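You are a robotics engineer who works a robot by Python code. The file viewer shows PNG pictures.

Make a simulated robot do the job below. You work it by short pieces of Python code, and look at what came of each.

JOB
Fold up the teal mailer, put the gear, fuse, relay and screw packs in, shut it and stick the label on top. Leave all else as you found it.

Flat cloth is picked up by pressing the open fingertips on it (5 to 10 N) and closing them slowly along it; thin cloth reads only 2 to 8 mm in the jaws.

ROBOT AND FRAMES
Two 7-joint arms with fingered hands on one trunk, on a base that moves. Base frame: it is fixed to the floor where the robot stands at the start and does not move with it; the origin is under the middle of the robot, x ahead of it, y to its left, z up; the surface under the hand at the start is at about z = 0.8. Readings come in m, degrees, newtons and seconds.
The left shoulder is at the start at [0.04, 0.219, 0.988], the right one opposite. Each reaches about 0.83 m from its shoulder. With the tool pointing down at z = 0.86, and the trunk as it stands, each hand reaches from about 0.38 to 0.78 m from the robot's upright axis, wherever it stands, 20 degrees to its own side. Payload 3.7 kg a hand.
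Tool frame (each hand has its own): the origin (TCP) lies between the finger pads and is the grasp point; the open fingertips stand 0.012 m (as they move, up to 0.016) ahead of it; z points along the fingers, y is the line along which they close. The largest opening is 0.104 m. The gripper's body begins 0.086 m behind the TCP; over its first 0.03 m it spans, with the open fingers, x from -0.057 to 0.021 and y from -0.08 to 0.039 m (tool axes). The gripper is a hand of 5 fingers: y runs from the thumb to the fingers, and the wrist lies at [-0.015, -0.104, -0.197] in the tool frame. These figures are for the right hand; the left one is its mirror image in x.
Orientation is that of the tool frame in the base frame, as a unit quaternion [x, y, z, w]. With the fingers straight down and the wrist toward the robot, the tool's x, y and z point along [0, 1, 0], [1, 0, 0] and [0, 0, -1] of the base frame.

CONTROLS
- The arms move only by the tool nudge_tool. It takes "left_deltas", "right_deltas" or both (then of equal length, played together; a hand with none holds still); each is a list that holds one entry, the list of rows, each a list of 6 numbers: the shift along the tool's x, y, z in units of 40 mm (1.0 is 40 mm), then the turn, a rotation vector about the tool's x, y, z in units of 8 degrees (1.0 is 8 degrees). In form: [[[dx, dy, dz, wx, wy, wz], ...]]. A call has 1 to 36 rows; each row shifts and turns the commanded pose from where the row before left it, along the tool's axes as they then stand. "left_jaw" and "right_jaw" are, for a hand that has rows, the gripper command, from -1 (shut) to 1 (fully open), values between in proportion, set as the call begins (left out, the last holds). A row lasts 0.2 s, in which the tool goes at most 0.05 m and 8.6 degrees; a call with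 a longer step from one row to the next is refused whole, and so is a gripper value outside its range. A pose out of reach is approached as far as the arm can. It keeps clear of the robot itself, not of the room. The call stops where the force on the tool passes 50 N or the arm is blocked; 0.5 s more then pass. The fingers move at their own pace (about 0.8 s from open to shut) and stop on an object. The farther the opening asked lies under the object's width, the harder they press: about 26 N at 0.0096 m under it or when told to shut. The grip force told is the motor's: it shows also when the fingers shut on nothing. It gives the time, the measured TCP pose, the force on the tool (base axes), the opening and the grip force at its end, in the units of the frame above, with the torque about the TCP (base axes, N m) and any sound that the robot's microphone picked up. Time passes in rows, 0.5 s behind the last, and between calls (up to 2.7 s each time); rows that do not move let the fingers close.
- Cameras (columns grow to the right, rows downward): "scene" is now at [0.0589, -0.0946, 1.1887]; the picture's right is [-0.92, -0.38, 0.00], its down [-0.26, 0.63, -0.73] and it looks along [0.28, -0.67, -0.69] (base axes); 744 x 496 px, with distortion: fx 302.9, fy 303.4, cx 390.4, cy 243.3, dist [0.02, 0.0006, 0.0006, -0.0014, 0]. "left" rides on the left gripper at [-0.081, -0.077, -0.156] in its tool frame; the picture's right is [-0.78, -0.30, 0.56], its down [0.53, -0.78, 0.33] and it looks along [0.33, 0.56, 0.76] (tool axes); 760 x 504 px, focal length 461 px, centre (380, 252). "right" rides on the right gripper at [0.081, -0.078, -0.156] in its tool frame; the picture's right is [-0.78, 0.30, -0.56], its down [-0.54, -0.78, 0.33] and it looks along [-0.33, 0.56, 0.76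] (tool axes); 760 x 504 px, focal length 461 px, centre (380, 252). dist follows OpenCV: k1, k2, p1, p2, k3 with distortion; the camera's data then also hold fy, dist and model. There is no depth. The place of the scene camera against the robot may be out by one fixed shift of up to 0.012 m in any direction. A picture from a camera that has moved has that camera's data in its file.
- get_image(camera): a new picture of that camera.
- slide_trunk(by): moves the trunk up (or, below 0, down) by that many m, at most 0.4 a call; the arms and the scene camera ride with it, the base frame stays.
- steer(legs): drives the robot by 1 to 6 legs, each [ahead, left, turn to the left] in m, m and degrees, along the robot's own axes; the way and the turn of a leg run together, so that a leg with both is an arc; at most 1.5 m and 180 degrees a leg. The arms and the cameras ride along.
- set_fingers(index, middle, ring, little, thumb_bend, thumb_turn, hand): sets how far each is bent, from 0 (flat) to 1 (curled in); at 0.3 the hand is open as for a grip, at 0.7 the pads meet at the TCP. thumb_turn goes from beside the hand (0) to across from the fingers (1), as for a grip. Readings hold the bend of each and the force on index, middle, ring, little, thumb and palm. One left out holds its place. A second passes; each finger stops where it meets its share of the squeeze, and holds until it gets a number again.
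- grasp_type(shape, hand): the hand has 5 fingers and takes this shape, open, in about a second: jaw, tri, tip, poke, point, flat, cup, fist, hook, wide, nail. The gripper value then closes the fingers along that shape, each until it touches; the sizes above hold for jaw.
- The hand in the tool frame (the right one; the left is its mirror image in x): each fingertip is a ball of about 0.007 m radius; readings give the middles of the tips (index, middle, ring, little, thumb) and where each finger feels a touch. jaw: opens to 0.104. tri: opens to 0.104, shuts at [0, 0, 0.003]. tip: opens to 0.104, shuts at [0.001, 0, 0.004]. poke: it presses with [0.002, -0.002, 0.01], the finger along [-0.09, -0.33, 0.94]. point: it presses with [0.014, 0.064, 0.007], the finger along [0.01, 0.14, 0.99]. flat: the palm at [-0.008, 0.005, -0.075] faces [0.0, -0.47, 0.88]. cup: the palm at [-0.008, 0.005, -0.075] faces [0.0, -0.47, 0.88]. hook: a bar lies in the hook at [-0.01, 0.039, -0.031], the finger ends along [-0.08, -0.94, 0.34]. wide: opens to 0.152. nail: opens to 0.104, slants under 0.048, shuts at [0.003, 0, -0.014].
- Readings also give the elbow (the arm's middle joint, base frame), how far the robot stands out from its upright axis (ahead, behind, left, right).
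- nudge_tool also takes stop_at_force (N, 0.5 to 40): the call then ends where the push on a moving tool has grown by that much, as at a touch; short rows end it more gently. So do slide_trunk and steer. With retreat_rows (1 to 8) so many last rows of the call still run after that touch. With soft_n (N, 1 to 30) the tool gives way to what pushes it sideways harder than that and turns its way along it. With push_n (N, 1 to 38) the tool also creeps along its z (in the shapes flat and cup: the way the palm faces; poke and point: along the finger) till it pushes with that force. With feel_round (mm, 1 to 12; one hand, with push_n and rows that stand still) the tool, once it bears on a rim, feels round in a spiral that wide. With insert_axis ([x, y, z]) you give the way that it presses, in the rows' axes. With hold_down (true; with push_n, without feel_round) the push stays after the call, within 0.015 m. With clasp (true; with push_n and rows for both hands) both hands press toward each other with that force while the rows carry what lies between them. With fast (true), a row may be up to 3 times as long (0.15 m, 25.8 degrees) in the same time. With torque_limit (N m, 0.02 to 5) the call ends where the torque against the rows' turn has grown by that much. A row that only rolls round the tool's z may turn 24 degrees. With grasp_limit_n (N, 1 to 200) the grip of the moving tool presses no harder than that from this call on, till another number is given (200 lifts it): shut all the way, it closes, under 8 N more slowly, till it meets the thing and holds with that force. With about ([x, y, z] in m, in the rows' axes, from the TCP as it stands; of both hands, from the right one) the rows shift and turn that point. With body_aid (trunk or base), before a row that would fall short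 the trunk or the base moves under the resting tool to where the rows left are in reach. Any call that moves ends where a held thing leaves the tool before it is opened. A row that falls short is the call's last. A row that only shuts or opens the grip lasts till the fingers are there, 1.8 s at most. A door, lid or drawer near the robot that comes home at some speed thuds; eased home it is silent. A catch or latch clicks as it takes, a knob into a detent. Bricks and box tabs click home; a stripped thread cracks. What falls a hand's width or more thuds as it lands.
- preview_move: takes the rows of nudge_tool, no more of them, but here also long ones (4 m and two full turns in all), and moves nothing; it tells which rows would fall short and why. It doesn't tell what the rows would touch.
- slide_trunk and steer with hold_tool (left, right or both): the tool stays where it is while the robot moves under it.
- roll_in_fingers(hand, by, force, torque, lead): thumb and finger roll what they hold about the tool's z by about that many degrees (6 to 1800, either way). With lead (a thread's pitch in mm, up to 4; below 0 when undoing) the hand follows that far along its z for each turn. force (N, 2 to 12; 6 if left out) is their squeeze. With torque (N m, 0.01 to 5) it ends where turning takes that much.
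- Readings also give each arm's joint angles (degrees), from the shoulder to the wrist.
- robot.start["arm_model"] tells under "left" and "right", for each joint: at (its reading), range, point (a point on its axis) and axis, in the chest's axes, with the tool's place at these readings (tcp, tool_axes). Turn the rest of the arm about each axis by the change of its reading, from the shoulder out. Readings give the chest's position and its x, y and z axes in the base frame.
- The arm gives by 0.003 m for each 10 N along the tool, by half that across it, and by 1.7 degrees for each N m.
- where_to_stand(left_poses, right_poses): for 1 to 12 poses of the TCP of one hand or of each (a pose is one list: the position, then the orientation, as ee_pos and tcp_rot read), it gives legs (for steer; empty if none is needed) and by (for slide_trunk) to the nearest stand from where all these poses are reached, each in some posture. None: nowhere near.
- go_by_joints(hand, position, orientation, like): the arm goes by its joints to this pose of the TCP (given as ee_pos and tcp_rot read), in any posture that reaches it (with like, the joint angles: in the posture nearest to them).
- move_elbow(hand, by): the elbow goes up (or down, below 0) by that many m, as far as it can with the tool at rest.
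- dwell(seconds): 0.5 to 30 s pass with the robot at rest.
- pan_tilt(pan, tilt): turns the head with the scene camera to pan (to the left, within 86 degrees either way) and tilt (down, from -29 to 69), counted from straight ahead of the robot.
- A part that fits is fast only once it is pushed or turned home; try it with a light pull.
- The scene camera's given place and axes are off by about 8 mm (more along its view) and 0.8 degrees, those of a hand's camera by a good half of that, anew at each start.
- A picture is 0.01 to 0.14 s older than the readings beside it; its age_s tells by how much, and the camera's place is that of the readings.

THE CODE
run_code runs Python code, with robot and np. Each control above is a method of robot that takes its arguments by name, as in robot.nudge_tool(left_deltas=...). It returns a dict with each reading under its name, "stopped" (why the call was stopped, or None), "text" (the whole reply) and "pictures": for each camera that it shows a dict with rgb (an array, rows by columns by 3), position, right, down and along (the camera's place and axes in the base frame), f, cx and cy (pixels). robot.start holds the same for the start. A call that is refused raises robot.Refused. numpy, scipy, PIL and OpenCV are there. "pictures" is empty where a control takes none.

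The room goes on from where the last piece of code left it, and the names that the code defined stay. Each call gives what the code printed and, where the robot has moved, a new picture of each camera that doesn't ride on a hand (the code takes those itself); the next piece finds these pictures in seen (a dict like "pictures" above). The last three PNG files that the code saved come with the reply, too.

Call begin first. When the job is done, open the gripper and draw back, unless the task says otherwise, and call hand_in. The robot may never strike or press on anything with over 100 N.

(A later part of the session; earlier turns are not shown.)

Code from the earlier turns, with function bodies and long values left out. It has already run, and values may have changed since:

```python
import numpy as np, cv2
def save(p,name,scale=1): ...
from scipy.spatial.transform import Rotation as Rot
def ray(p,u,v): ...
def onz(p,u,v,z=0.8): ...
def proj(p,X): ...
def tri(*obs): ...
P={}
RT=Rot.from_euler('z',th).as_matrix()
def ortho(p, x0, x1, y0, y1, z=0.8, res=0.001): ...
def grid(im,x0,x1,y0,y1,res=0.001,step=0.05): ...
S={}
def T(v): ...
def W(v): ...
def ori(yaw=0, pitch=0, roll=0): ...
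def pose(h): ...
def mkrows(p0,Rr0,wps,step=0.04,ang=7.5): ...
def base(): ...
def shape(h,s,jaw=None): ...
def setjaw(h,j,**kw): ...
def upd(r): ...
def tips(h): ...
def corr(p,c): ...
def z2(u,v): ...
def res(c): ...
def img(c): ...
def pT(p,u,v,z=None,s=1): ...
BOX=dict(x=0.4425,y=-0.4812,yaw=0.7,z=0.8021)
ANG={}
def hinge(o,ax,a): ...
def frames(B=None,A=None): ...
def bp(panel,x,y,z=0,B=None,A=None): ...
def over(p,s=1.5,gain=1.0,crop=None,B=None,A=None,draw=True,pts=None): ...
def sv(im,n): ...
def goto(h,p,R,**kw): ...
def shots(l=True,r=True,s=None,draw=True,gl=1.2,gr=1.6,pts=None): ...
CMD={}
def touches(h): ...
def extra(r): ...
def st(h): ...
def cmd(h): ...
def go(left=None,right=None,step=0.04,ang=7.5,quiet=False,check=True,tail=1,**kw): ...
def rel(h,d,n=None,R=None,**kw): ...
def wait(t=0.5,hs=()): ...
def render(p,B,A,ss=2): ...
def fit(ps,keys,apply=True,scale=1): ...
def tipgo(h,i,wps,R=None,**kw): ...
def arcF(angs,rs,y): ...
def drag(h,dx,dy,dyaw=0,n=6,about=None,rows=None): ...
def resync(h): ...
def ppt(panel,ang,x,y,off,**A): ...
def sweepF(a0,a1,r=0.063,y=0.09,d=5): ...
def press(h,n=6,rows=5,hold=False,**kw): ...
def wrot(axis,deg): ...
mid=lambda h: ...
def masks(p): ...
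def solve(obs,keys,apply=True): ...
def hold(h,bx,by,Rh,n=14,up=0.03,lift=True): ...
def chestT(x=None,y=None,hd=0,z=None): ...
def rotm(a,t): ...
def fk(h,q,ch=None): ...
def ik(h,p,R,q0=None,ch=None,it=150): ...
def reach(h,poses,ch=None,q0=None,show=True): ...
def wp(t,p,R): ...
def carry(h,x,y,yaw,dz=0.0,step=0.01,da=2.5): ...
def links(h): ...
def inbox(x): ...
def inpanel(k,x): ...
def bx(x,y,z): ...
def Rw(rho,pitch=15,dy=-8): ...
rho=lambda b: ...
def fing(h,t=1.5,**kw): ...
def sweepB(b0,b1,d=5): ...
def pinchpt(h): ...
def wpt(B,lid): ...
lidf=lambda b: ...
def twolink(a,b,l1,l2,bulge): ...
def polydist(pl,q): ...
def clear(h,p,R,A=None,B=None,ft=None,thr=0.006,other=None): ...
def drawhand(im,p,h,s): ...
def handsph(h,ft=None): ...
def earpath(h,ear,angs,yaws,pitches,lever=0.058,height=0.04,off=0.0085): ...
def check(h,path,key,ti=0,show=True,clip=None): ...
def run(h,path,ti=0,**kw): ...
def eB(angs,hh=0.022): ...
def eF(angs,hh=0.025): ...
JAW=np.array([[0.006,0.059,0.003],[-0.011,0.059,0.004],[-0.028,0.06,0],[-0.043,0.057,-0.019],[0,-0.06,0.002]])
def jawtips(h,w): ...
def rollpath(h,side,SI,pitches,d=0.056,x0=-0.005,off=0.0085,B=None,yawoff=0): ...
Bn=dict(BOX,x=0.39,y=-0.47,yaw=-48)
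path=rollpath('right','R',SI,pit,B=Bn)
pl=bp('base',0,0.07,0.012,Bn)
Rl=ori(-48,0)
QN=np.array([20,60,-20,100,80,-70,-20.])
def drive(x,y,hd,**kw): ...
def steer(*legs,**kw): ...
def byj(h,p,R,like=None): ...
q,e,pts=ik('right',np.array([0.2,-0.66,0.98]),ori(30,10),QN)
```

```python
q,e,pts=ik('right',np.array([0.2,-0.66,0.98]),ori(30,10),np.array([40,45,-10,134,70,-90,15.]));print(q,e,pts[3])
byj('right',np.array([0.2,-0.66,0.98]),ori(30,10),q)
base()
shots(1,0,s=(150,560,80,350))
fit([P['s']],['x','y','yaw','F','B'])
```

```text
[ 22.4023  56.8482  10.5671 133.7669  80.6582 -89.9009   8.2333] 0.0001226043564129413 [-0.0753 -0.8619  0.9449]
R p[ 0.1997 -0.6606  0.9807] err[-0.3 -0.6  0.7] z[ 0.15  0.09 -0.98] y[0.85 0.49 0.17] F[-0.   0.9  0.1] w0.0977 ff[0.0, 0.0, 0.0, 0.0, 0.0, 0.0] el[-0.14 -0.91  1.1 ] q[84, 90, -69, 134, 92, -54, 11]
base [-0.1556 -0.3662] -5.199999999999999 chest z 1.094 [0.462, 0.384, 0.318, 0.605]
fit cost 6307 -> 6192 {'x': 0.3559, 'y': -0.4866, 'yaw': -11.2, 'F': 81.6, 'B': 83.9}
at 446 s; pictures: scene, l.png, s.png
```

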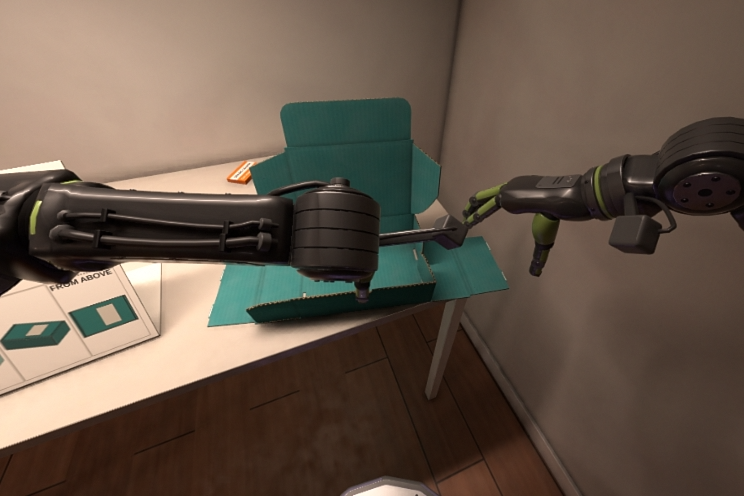

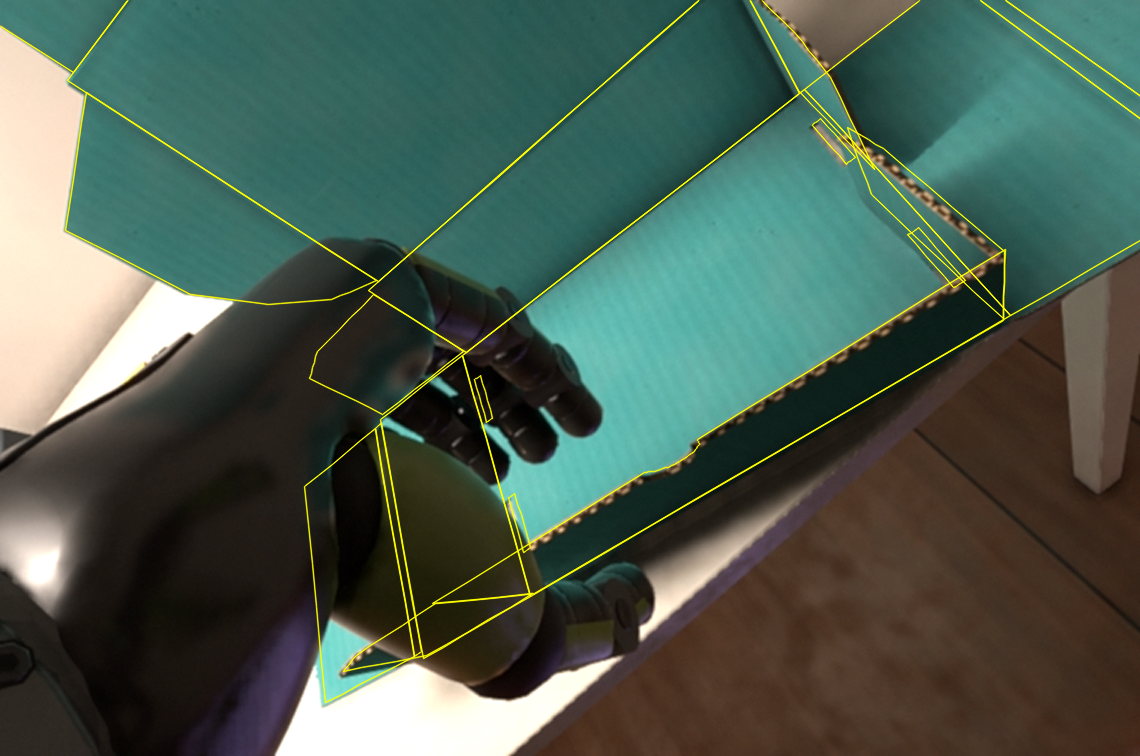

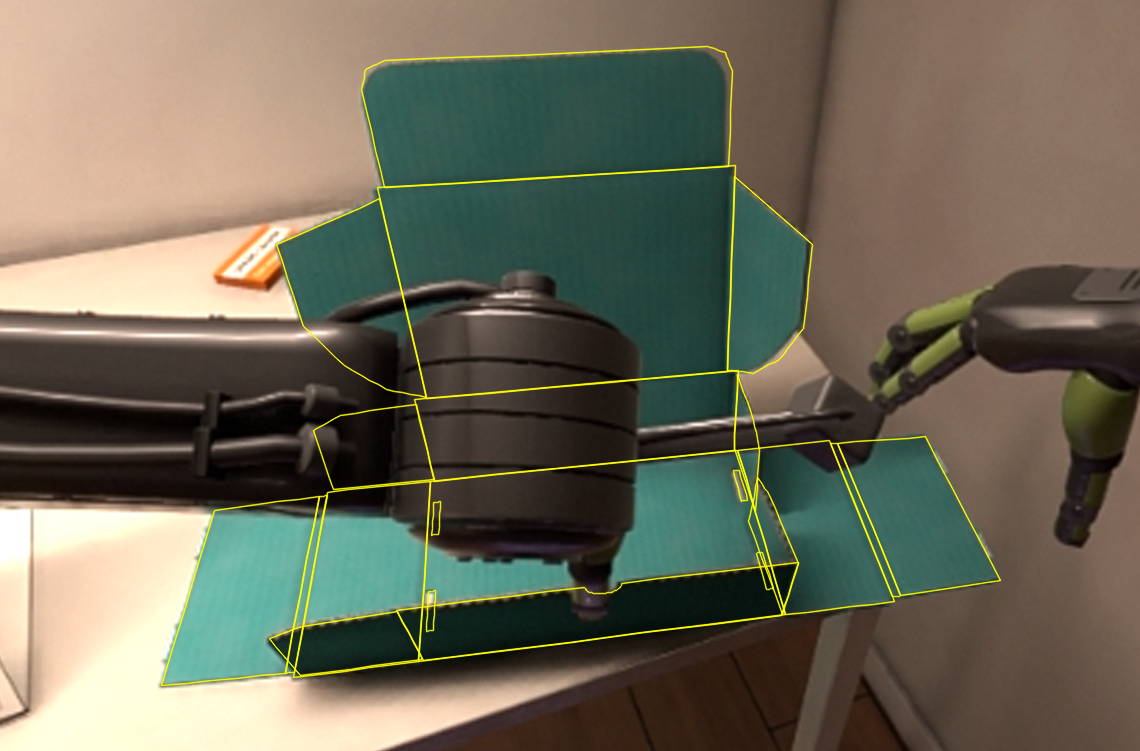

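```python
r=upd(robot.move_elbow(hand='right',by=-0.17));extra(r);st('right')
Rl=ori(BOX['yaw'],8)
pg=bp('F',-0.082-0.045,0.02,0)
print(pg,clear('left',pg,Rl))
go(left=[(pg-Rl[:,2]*0.06,Rl,3),(pg,Rl,4)])
setjaw('left',-1,grasp_limit_n=18);wait(0.8,['left'])
shots(1,0,s=(150,560,80,350))
```

```text
>> ['right hand out of reach, approached as far as the arm can: row 1']
R p[ 0.1996 -0.6604  0.9806] err[-0.4 -0.4  0.6] z[ 0.15  0.09 -0.99] y[0.85 0.49 0.17] F[ 0.  -0.6  0.3] w0.0977 ff[0.0, 0.1, 0.1, 0.1, 0.1, 0.1] el[-0.14 -0.91  1.1 ] q[84, 90, -69, 134, 92, -54, 11]
[ 0.2728 -0.4497  0.8466] {}
L p[ 0.2737 -0.4492  0.8452] err[ 0.9  0.5 -1.4] z[ 0.14 -0.03 -0.99] y[ 0.97 -0.19  0.14] F[0.7 0.2 0. ] w0.0403 ff[0.0, 0.1, 0.0, 0.0, 0.0, 0.0] el[ 0.22 -0.13  1.09] q[88, 13, -103, 116, 38, -87, 104]
L p[ 0.2727 -0.4512  0.8441] err[-0.2 -1.4 -2.5] z[ 0.14 -0.03 -0.99] y[ 0.97 -0.19  0.14] F[-1.  -1.   0.1] w0.0 ff[10.4, 4.0, 2.5, 0.2, 17.1, 0.1] el[ 0.22 -0.13  1.09] q[88, 12, -103, 116, 38, -87, 104]
     touch [(0, array([-0.0082, -0.0032,  0.0037]), array([ 0.2685, -0.4587,  0.84  ])), (1, array([ 0.0104, -0.0032,  0.0028]), array([ 0.272 , -0.4404,  0.8408])), (2, array([ 0.0273, -0.0038, -0.0001]), array([ 0.2744, -0.4237,  0.8436])), (4, array([-0.0008, -0.0066,  0.0029]), array([ 0.2665, -0.4508,  0.8403]))]
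at 457 s; pictures: scene, l.png, s.png
```

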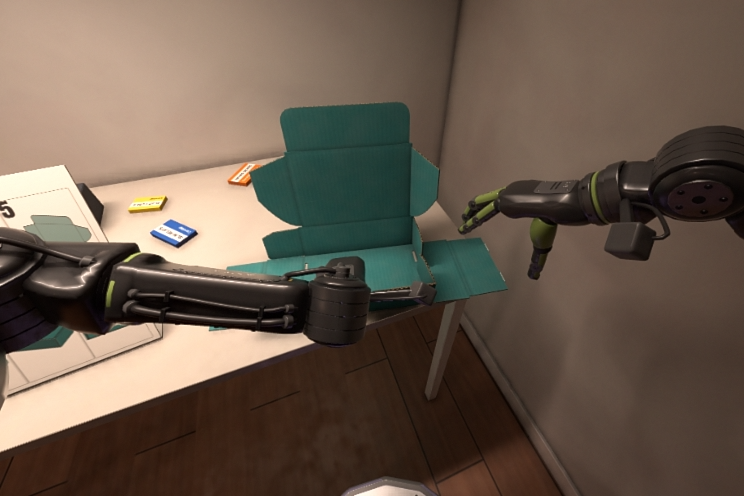

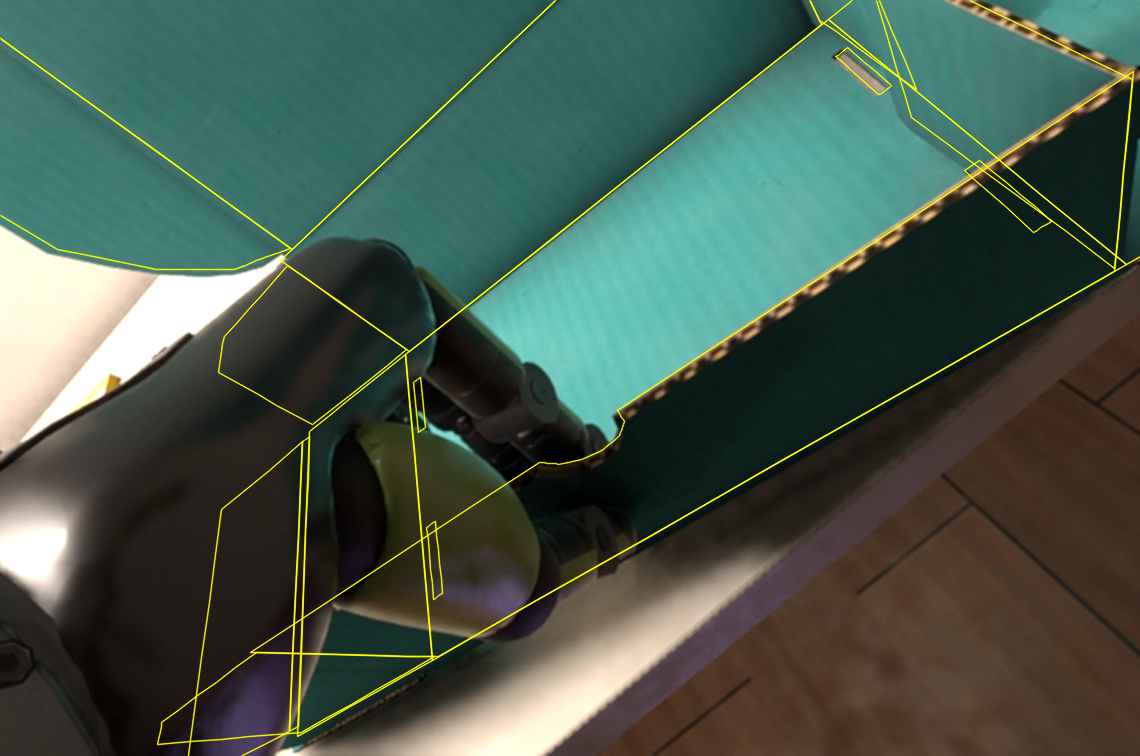

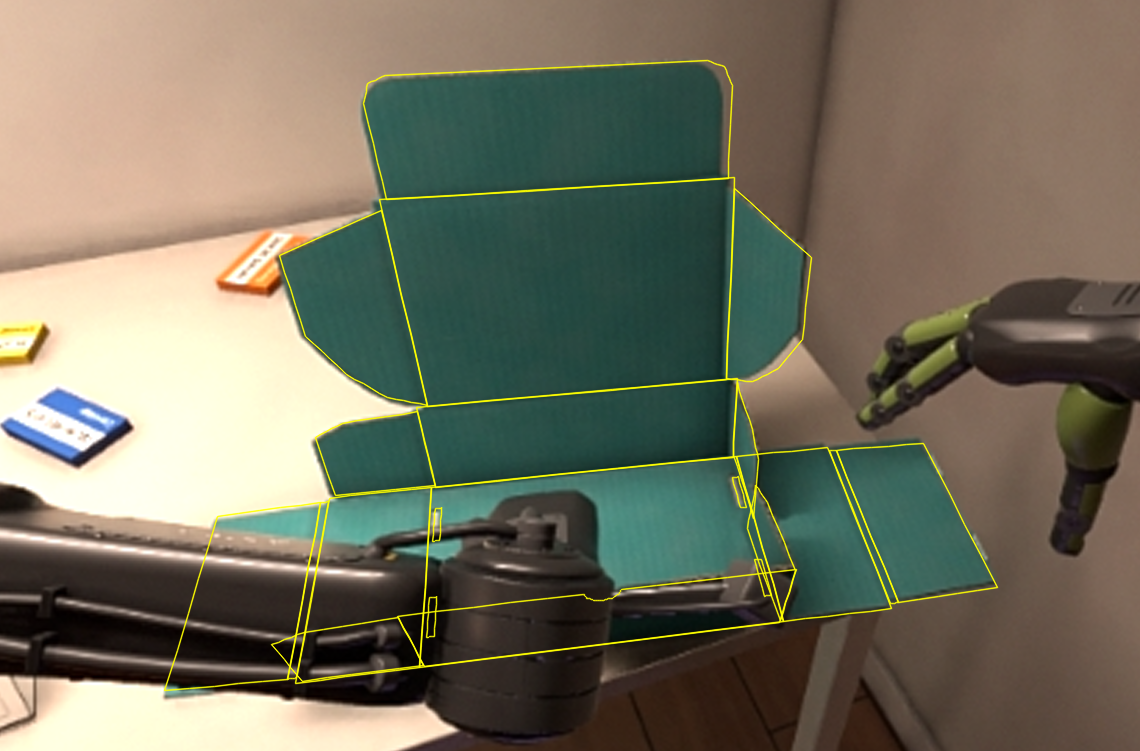

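```python
go(right=[(np.array([0.15,-0.68,0.90]),ori(40,35),4),(np.array([0.11,-0.70,0.80]),ori(42,55),4)])
base()
```

```text
PREVIEW: right hand would fall short: row 8 (row 8: joint 2, 3 at its end (1 is at the shoulder); short by 0.027 m and 5.0 degrees; another posture of the arm reaches the last pose; with body_aid the robot looks for a place from which the rows are in reach)
right fingertips at the last pose, as now bent (base frame): [[-0.132, -0.672, 0.846], [-0.125, -0.687, 0.846], [-0.123, -0.703, 0.848], [-0.133, -0.724, 0.856], [-0.196, -0.701, 0.75]]
Traceback (most recent call last):
  File "code89", line 2, in <module>
    go(right=[(np.array([0.15,-0.68,0.90]),ori(40,35),4),(np.array([0.11,-0.70,0.80]),ori(42,55),4)])
    ~~^^^^^^^^^^^^^^^^^^^^^^^^^^^^^^^^^^^^^^^^^^^^^^^^^^^^^^^^^^^^^^^^^^^^^^^^^^^^^^^^^^^^^^^^^^^^^^^
  File "code16", line 40, in go
    print('PREVIEW:',pv['text']); raise Exception('unreachable')
                                  ^^^^^^^^^^^^^^^^^^^^^^^^^^^^^^
Exception: unreachable
at 459 s; pictures: scene
```

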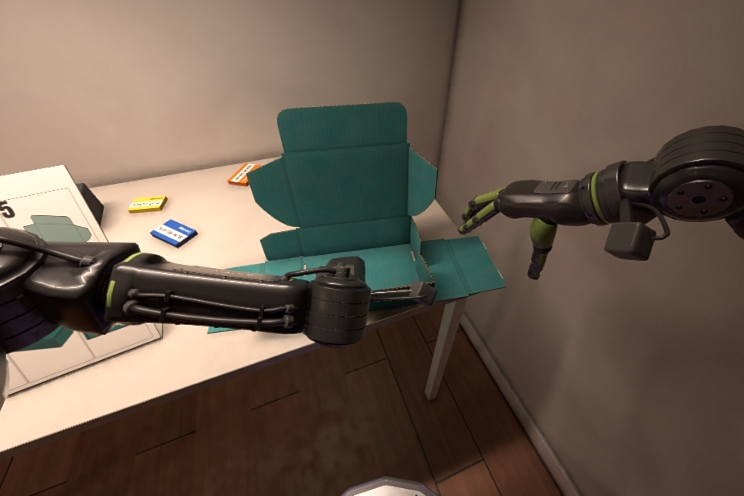

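```python
pt_,Rt_=np.array([0.11,-0.68,0.86]),ori(40,40)
q1,e,pts=ik('right',pt_,Rt_,np.array([-10,40,10,130,90,-40,-30.]));print(np.round(q1),e,pts[3])
q0=np.array(S['right_joint angles'])
for t in np.linspace(0,1,6):
    o=fk('right',q0+(q1-q0)*t);print(np.round(o[0],3),np.round(o[2][3],2),np.round(o[2][5],2),clear('right',o[0],o[1],thr=0.03))
```

```text
[-42.  30.  42. 129. 114. -59. -66.] 4.397990808484204e-05 [-0.3161 -0.7427  0.8934]
[ 0.2   -0.656  0.982] [-0.15 -0.9   1.11] [ 0.09 -0.74  1.16] {}
[ 0.197 -0.587  0.963] [-0.09 -0.9   1.07] [ 0.12 -0.7   1.14] {}
[ 0.188 -0.536  0.953] [-0.07 -0.88  1.  ] [ 0.13 -0.69  1.1 ] {}
[ 0.182 -0.531  0.945] [-0.11 -0.85  0.92] [ 0.12 -0.72  1.05] {'OTHER:f0/cam': 3}
[ 0.169 -0.583  0.913] [-0.2  -0.8   0.88] [ 0.07 -0.77  0.99] {}
[ 0.11 -0.68  0.86] [-0.32 -0.74  0.89] [-0.04 -0.82  0.94] {}
at 459 s; pictures: none, as the robot has not moved
```

```python
pt1,Rt1=np.array([0.32,-0.77,0.96]),ori(15,15)
print(clear('right',pt1,Rt1,thr=0.04))
go(right=[(np.array([0.24,-0.74,0.97]),ori(20,12),3),(pt1,Rt1,3)])
r=upd(robot.move_elbow(hand='right',by=-0.2));extra(r);st('right');base()
```

```text
{}
R p[ 0.3213 -0.7684  0.9605] err[1.3 1.6 0.5] z[ 0.25  0.07 -0.97] y[0.93 0.25 0.26] F[-0.  -0.4 -0.5] w0.0977 ff[0.1, 0.1, 0.0, 0.1, 0.1, 0.0] el[-0.1  -0.91  1.1 ] q[76, 82, -72, 109, 83, -43, 8]
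R p[ 0.3213 -0.7679  0.961 ] err[1.3 2.1 1. ] z[ 0.25  0.07 -0.97] y[0.93 0.25 0.26] F[-0.4  0.7  0.4] w0.0977 ff[0.1, 0.1, 0.1, 0.0, 0.0, 0.0] el[-0.02 -0.8   0.91] q[29, 39, 12, 109, 57, -90, -10]
base [-0.1556 -0.3662] -5.199999999999999 chest z 1.11 [0.584, 0.375, 0.332, 0.491]
at 466 s; pictures: scene
```

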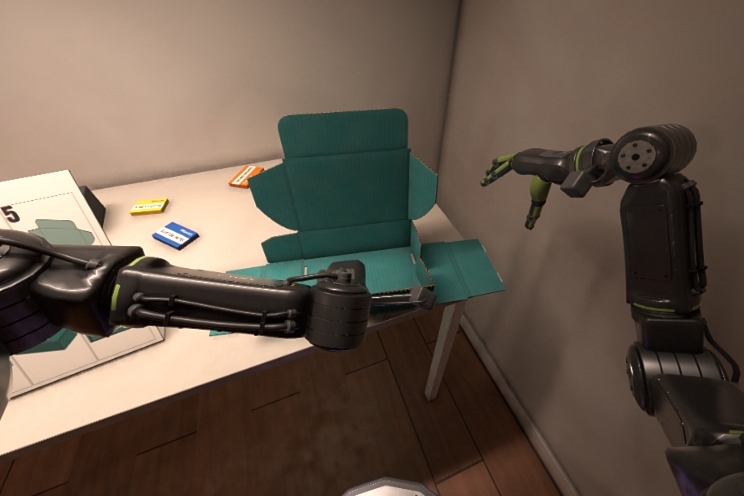

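```python
go(right=[(np.array([0.22,-0.75,0.92]),ori(25,25),3),(np.array([0.12,-0.72,0.87]),ori(35,42),4)])
P['s']=img('scene');fit([P['s']],['x','y','yaw','B'])
carry('left',0.39,-0.47,-48,dz=0.001)
shots(1,1,s=(150,560,80,350))
fit([P['s']],['x','y','yaw','B'])
sv(over(P['s'],s=2.8,crop=(150,560,80,350)),'s.png')
```

```text
R p[ 0.1208 -0.7213  0.8699] err[ 0.8 -1.3 -0.1] z[ 0.55  0.39 -0.74] y[0.61 0.42 0.67] F[0.3 0.3 0.1] w0.0977 ff[0.1, 0.1, 0.0, 0.1, 0.1, 0.0] el[-0.22 -0.66  0.82] q[-18, 11, 54, 123, 100, -87, -60]
fit cost 7872 -> 3786 {'x': 0.3545, 'y': -0.4837, 'yaw': -8.6, 'B': 85.5}
L p[ 0.3472 -0.3917  0.8475] err[-1.2  0.2 -0.1] z[ 0.09 -0.11 -0.99] y[ 0.63 -0.77  0.14] F[ 0.4  0.7 -0.8] w0.0 ff[13.9, 2.6, 1.0, 0.0, 17.8, 0.0] el[ 0.2  -0.02  1.15] q[98, 32, -117, 105, 52, -30, 54]
     touch [(0, array([-0.0079, -0.0017,  0.0038]), array([ 0.3404, -0.3959,  0.8435])), (1, array([ 0.0107, -0.0029,  0.0032]), array([ 0.3539, -0.3831,  0.8439])), (2, array([ 0.0274, -0.0047, -0.0001]), array([ 0.3654, -0.3708,  0.8469])), (4, array([-0.0018, -0.0054,  0.0031]), array([ 0.3427, -0.3891,  0.8437]))]
fit cost 5757 -> 4798 {'x': 0.3935, 'y': -0.4679, 'yaw': -47.1, 'B': 85.1}
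at 480 s; pictures: scene, l.png, r.png, s.png
```

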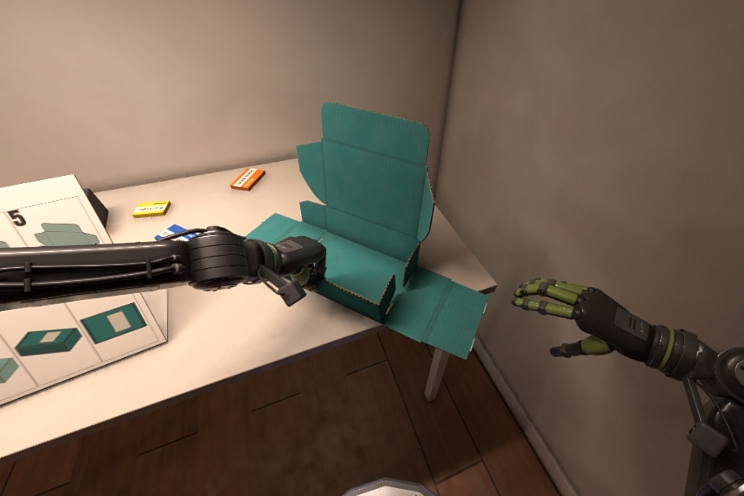

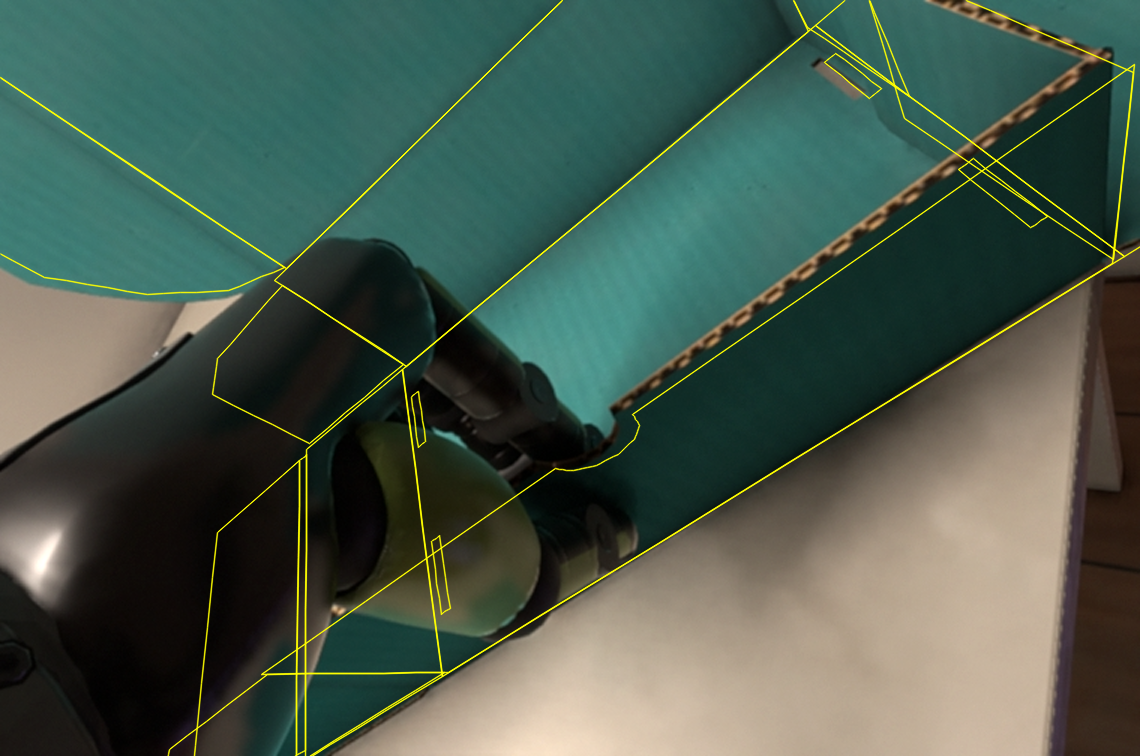

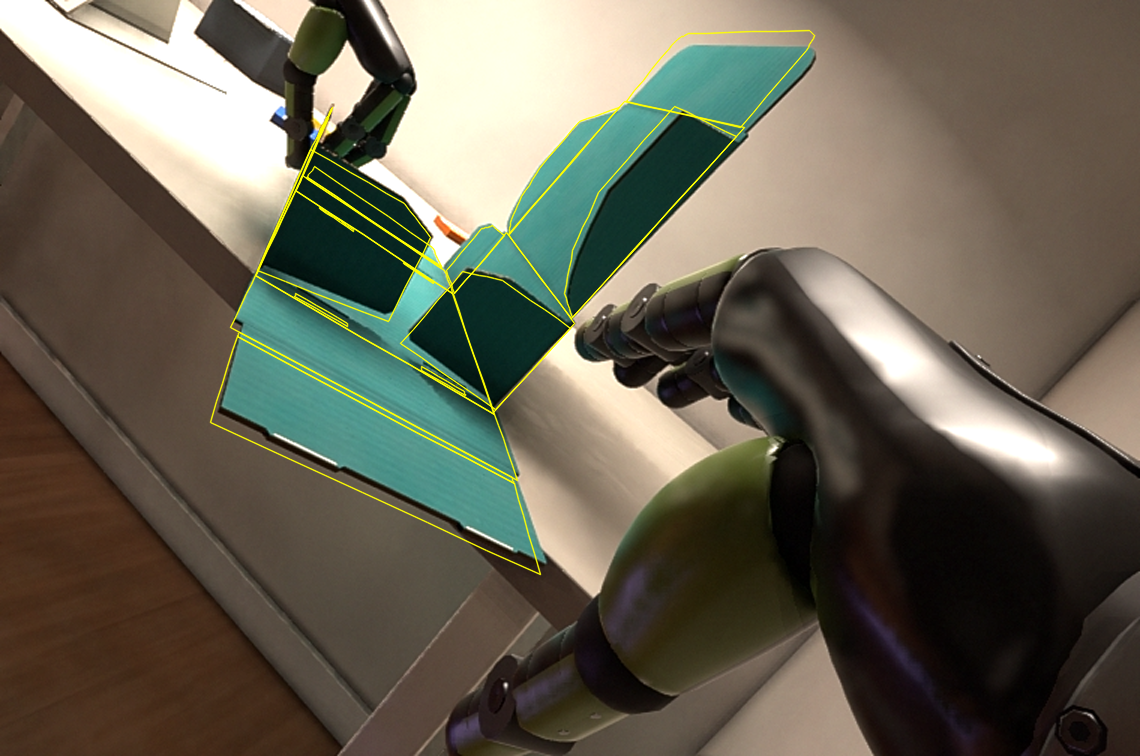

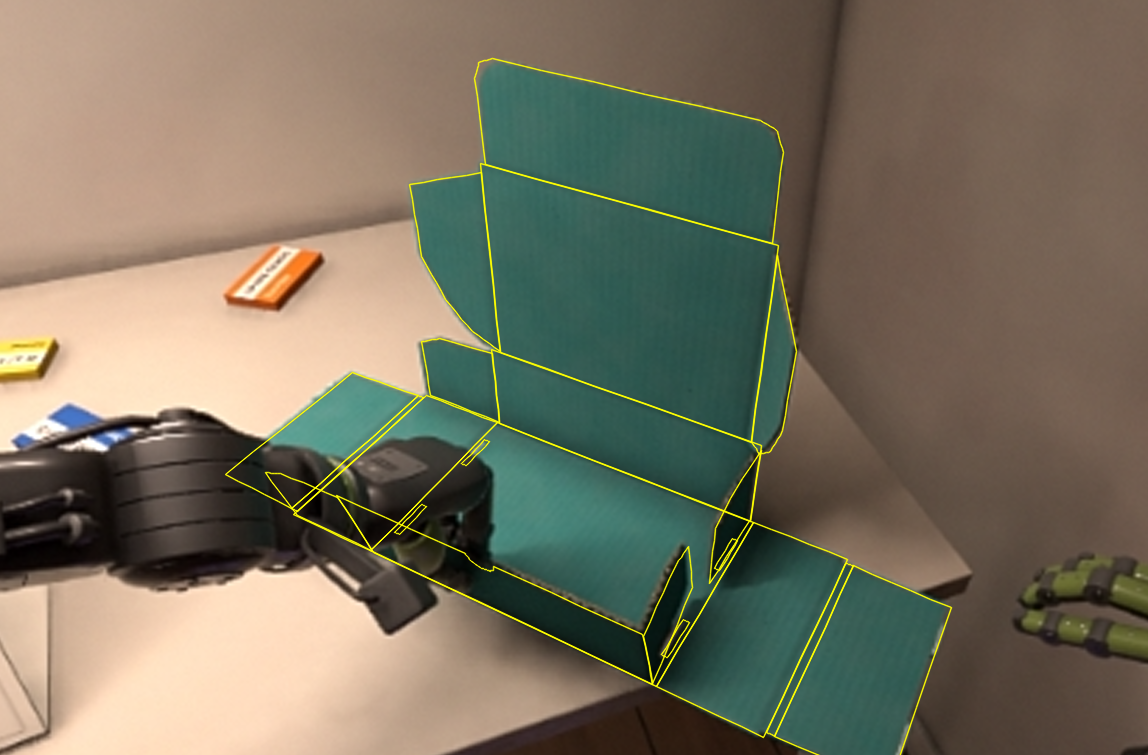

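```python
setjaw('left',-0.2);wait(0.5)
p,R=cmd('left')
go(left=[(p-R[:,2]*0.06,R,3)])
P['s']=img('scene');P['r']=img('right');fit([P['s']],['x','y','yaw','B','F'])
Rl=ori(BOX['yaw'],-1)
pl=bx(0.005,0.065,0);pl[2]=0.823
go(left=[(pl+[0,0,0.085],Rl,3),(pl,Rl,4)])
rel('left',[0,0,-0.012],4,stop_at_force=6)
fing('left',t=1.5,index=0.3)
press('left',16,5)
shots(1,1,s=(150,560,80,400))
```

```text
L p[ 0.3427 -0.3845  0.9064] err[-0.4  1.  -0.6] z[ 0.09 -0.11 -0.99] y[ 0.63 -0.76  0.14] F[ 1.2 -0.   0.2] w0.0401 ff[0.0, 0.0, 0.0, 0.1, 0.1, 0.0] el[ 0.18 -0.01  1.19] q[108, 34, -118, 109, 65, -31, 48]
fit cost 5499 -> 5189 {'x': 0.3938, 'y': -0.4667, 'yaw': -47.6, 'B': 85.8, 'F': 84.2}
L p[ 0.4438 -0.4268  0.8252] err[-1.5 -0.3  2.2] z[-0.01  0.01 -1.  ] y[ 0.67 -0.74 -0.02] F[-0.  -0.8 -0.3] w0.0401 ff[0.0, 0.1, 0.0, 0.1, 0.1, 0.0] el[ 0.23 -0.12  1.13] q[95, 14, -118, 69, 94, -32, 16]
   >> ["stopped in row 5 (left hand): the force on the tool changed by as much as was asked; the commanded pose now lies on the row's line, as far along as the tool got"]
L p[ 0.4474 -0.4273  0.8148] z[-0.01  0.01 -1.  ] y[ 0.68 -0.74 -0.01] F[-0.6  0.1  0.9] w0.0412 ff[1.0, 0.0, 0.1, 0.0, 0.0, 0.0] el[ 0.22 -0.12  1.13] q[93, 13, -118, 68, 93, -31, 16]
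     touch [(0, array([-0.0102,  0.0291,  0.0122]), array([ 0.4595, -0.4555,  0.8023]))]
   bend [0.33, 0.54, 0.54, 0.54, 0.51, 1.0] ff [0.1, 0.9, 0.0, 0.0, 0.2, 0.0]
    [[-0.006, 0.054, 0.0047], [0.0114, 0.0282, 0.004], [0.0275, 0.0279, 0.0006], [0.0432, 0.0298, -0.0119], [-0.0002, -0.0287, 0.0028]]
L p[ 0.4465 -0.4282  0.8141] z[-0.    0.01 -1.  ] y[ 0.68 -0.74 -0.01] F[-0.9  0.5 15.7] w0.0688 ff[0.2, 2.2, 0.0, 0.0, 12.9, 0.0] el[ 0.22 -0.13  1.12] q[93, 13, -117, 67, 93, -31, 16]
     touch [(1, array([0.0077, 0.0246, 0.0107]), array([ 0.4688, -0.441 ,  0.8032])), (4, array([-0.0033, -0.0343,  0.0117]), array([ 0.4208, -0.4051,  0.8027]))]
at 502 s; pictures: scene, l.png, r.png, s.png
```

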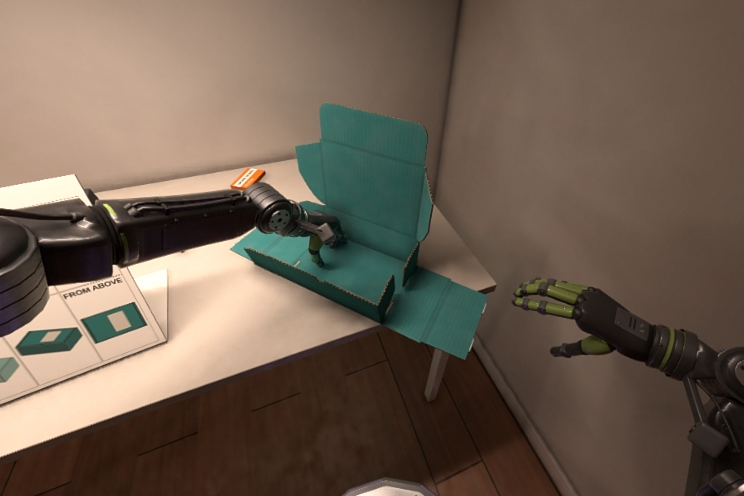

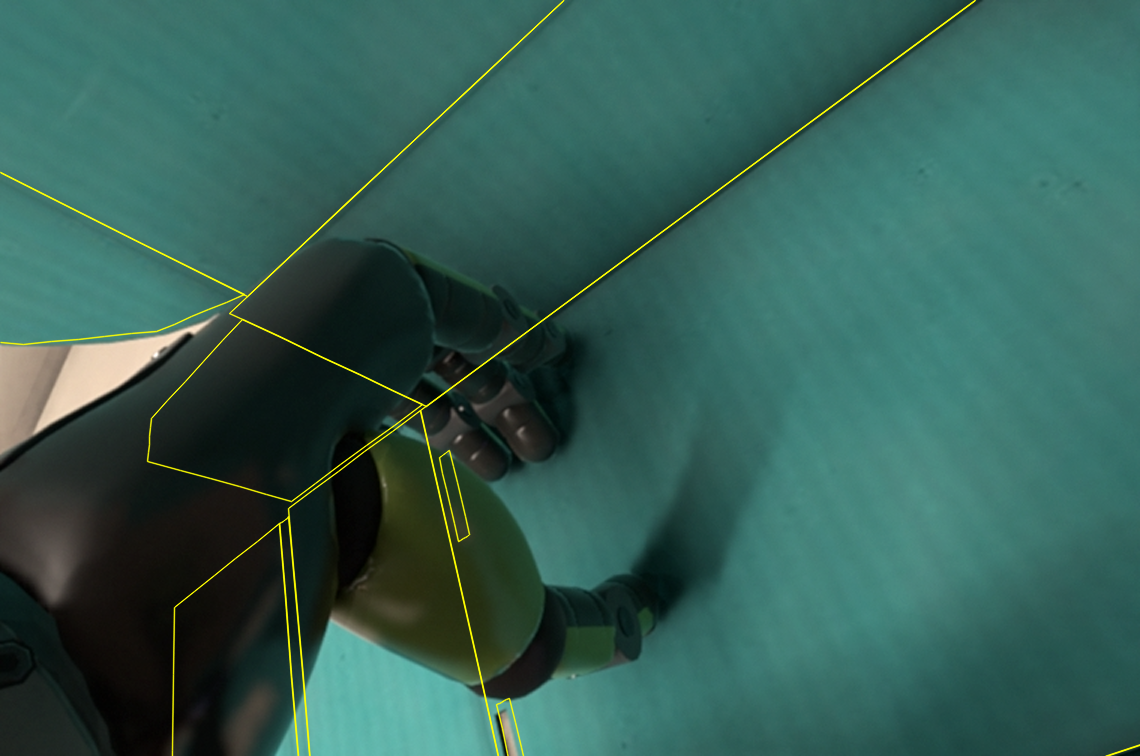

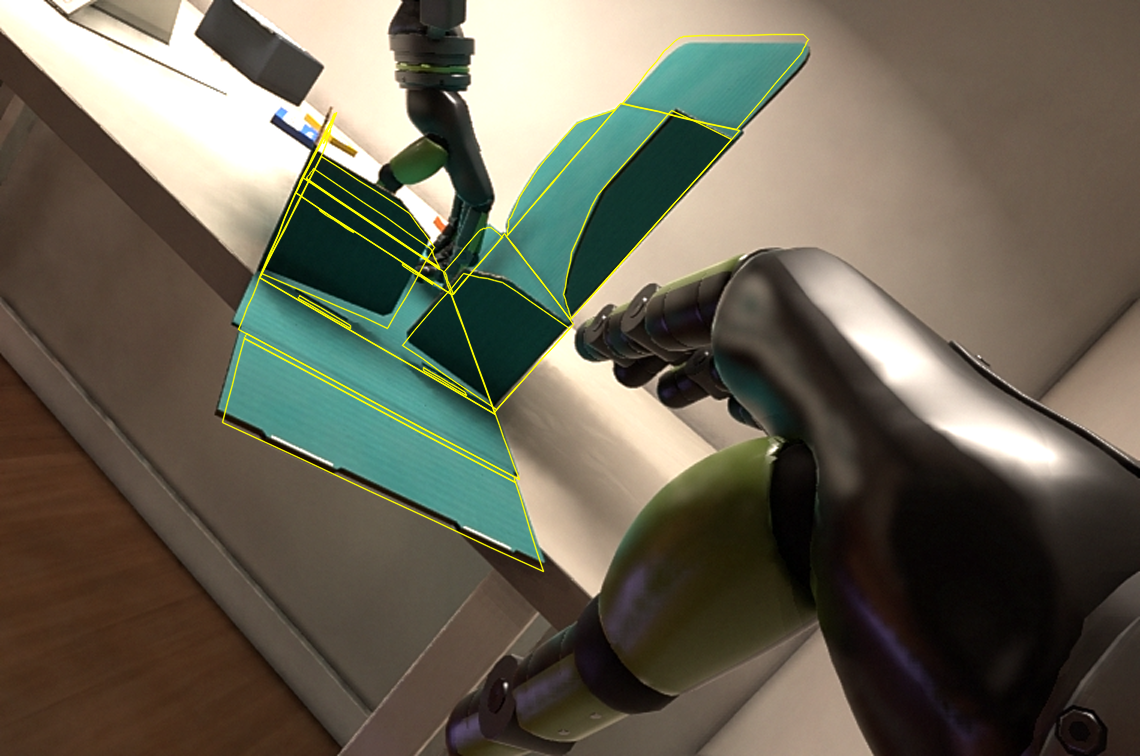

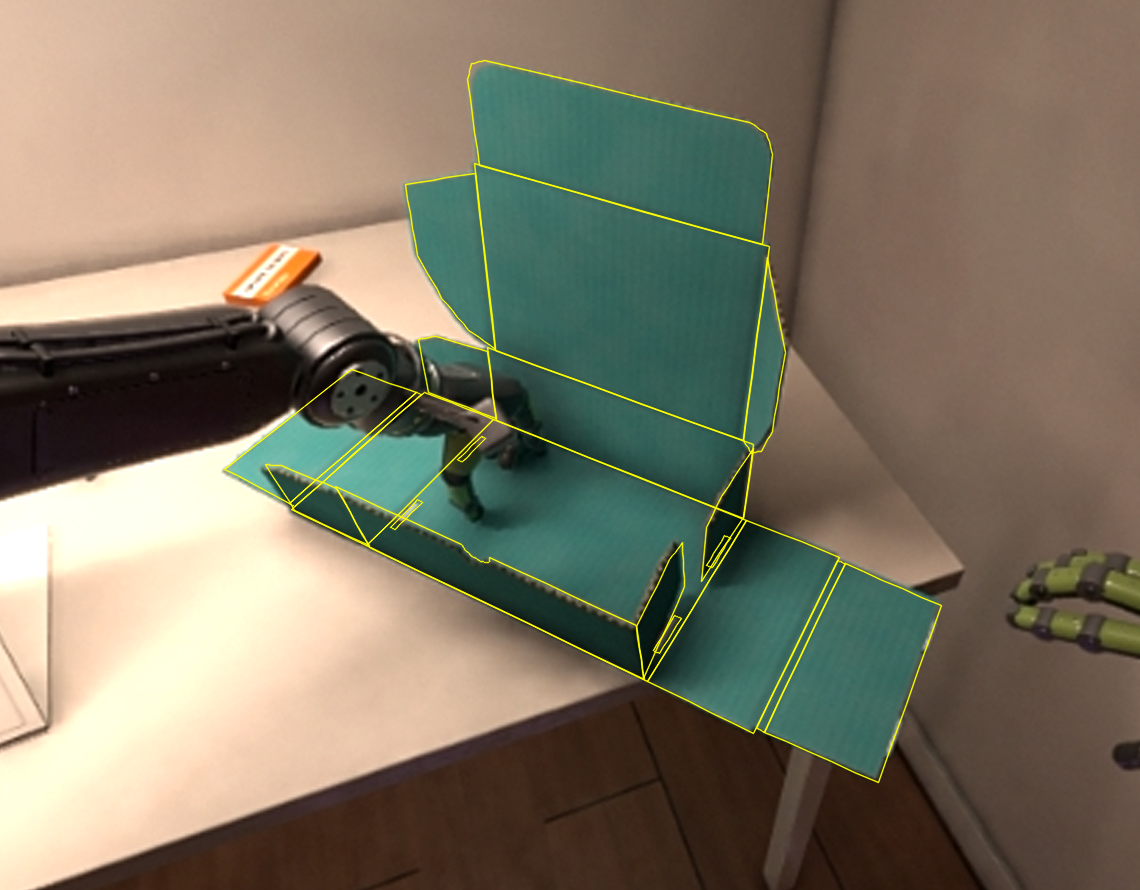

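```python
print(S['right_fingertips'])
SI=[(-9,0),(0,3),(10,8),(20,12),(30,15),(40,16),(50,17),(60,17),(70,17),(80,18),(88,20)]
pit=[72,72,71,70,68,65,62,57,52,46,40]
path=rollpath('right','R',SI,pit,d=0.052,x0=-0.008)
p0,R0_,_=path[0]
out=np.array([np.cos(np.radians(BOX['yaw']-90)),np.sin(np.radians(BOX['yaw']-90)),0])
print(p0,clear('right',p0-R0_@JAW[1],R0_,thr=0.02))
tipgo('right',1,[(p0+out*0.06+[0,0,0.0],R0_,6),(p0,R0_,4)],stop_at_force=None) if False else None
tipgo('right',1,[(p0+out*0.06,R0_,6)])
tipgo('right',1,[(p0,R0_,4)],stop_at_force=4)
shots(0,1,s=(250,660,180,450))
```

```text
[[0.0061, 0.0582, 0.0032], [-0.0111, 0.0589, 0.0033], [-0.028, 0.0591, 0.0004], [-0.0423, 0.0562, -0.0188], [0.0008, -0.0599, 0.002]]
[ 0.1971 -0.6353  0.7723] {'f2/IR': 13, 'f0/IR': 12, 'f3/IR': 17, 'f1/IR': 5}
R p[ 0.1298 -0.6849  0.7144] err[ 0.2 -2.9 -2.9] z[ 0.71  0.64 -0.31] y[0.23 0.2  0.95] F[-0.3 -0.3  0.2] w0.0977 ff[0.1, 0.0, 0.0, 0.0, 0.1, 0.0] el[-0.2  -0.66  0.82] q[-15, 12, 33, 71, 128, -94, -114]
     tip [ 0.1531 -0.6791  0.7694]
R p[ 0.1756 -0.6431  0.7152] err[ 1.6 -1.5 -2.1] z[ 0.71  0.64 -0.31] y[0.23 0.2  0.95] F[-0.3 -0.3 -0.5] w0.0977 ff[0.0, 0.1, 0.0, 0.0, 0.1, 0.0] el[-0.19 -0.65  0.81] q[-13, 10, 25, 74, 128, -86, -116]
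     tip [ 0.1989 -0.6374  0.7702]
at 512 s; pictures: scene, r.png, s.png
```

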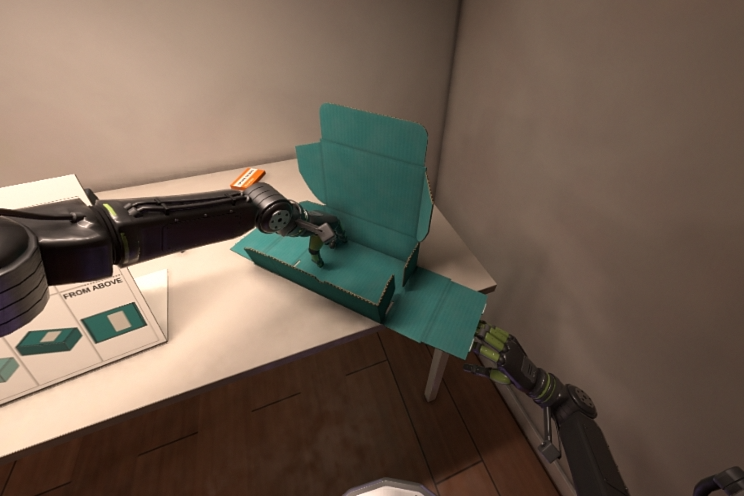

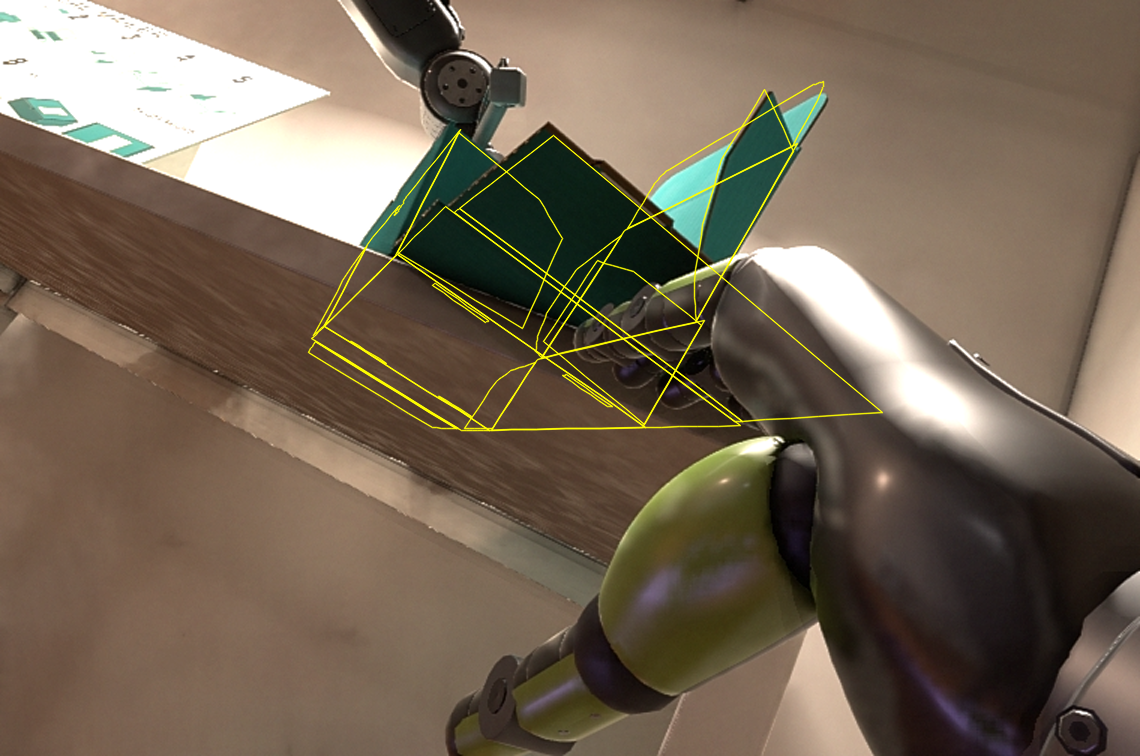

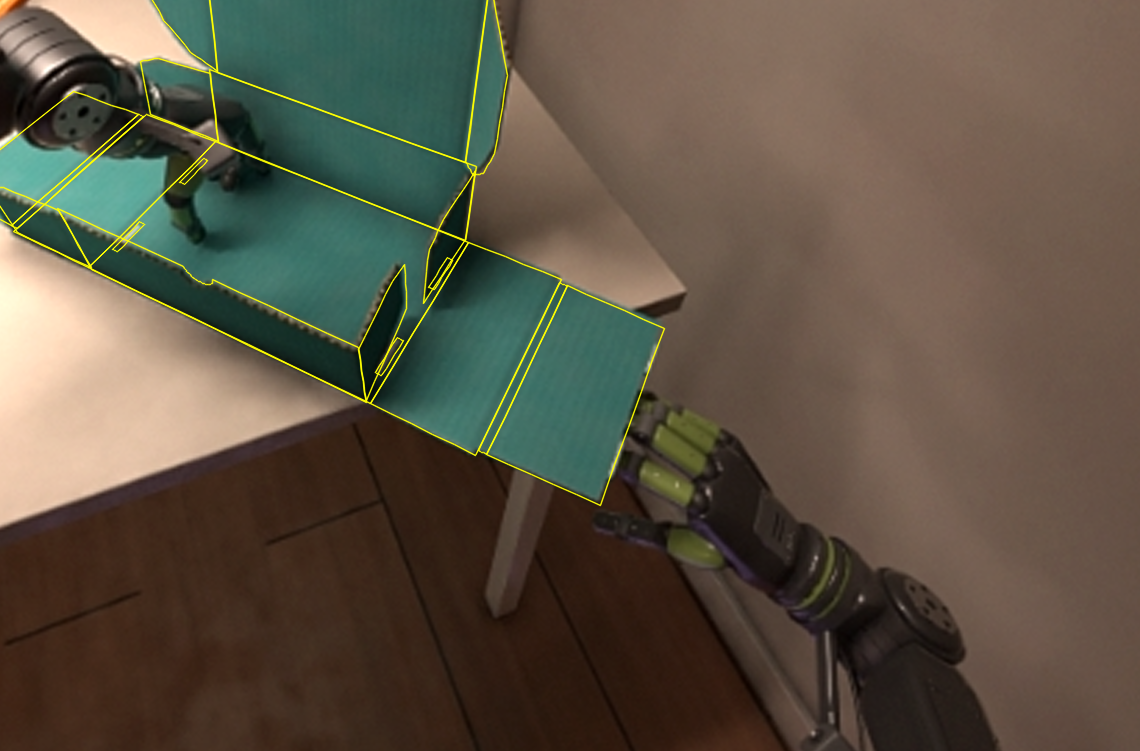

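```python
run('right',path[1:7],ti=1,stop_at_force=6)
st('left')
ANG.update(SR=50,IR=17)
shots(1,1,s=(250,660,130,400))
```

```text
R p[ 0.206  -0.6157  0.8621] err[ 0.6 -2.9  0.3] z[ 0.65  0.6  -0.47] y[0.35 0.31 0.88] F[-0.7 -0.4 -0.8] w0.0968 ff[0.1, 1.2, 0.0, 0.0, 0.1, 0.0] el[-0.23 -0.69  0.83] q[-20, 19, 21, 114, 119, -57, -84]
     touch [(1, array([-0.0071,  0.0628,  0.0103]), array([ 0.2394, -0.5953,  0.9128]))]
     tip [ 0.2352 -0.6025  0.9125]
L p[ 0.4466 -0.4285  0.814 ] z[-0.    0.01 -1.  ] y[ 0.68 -0.74 -0.01] F[-1.   1.7 15.1] w0.0716 ff[0.0, 2.4, 0.1, 0.0, 12.8, 0.1] el[ 0.22 -0.13  1.12] q[93, 13, -117, 67, 94, -31, 16]
     touch [(1, array([0.008 , 0.0252, 0.0107]), array([ 0.4695, -0.4415,  0.803 ])), (4, array([-0.0032, -0.0342,  0.0124]), array([ 0.421 , -0.4053,  0.802 ]))]
at 524 s; pictures: scene, l.png, r.png, s.png
```

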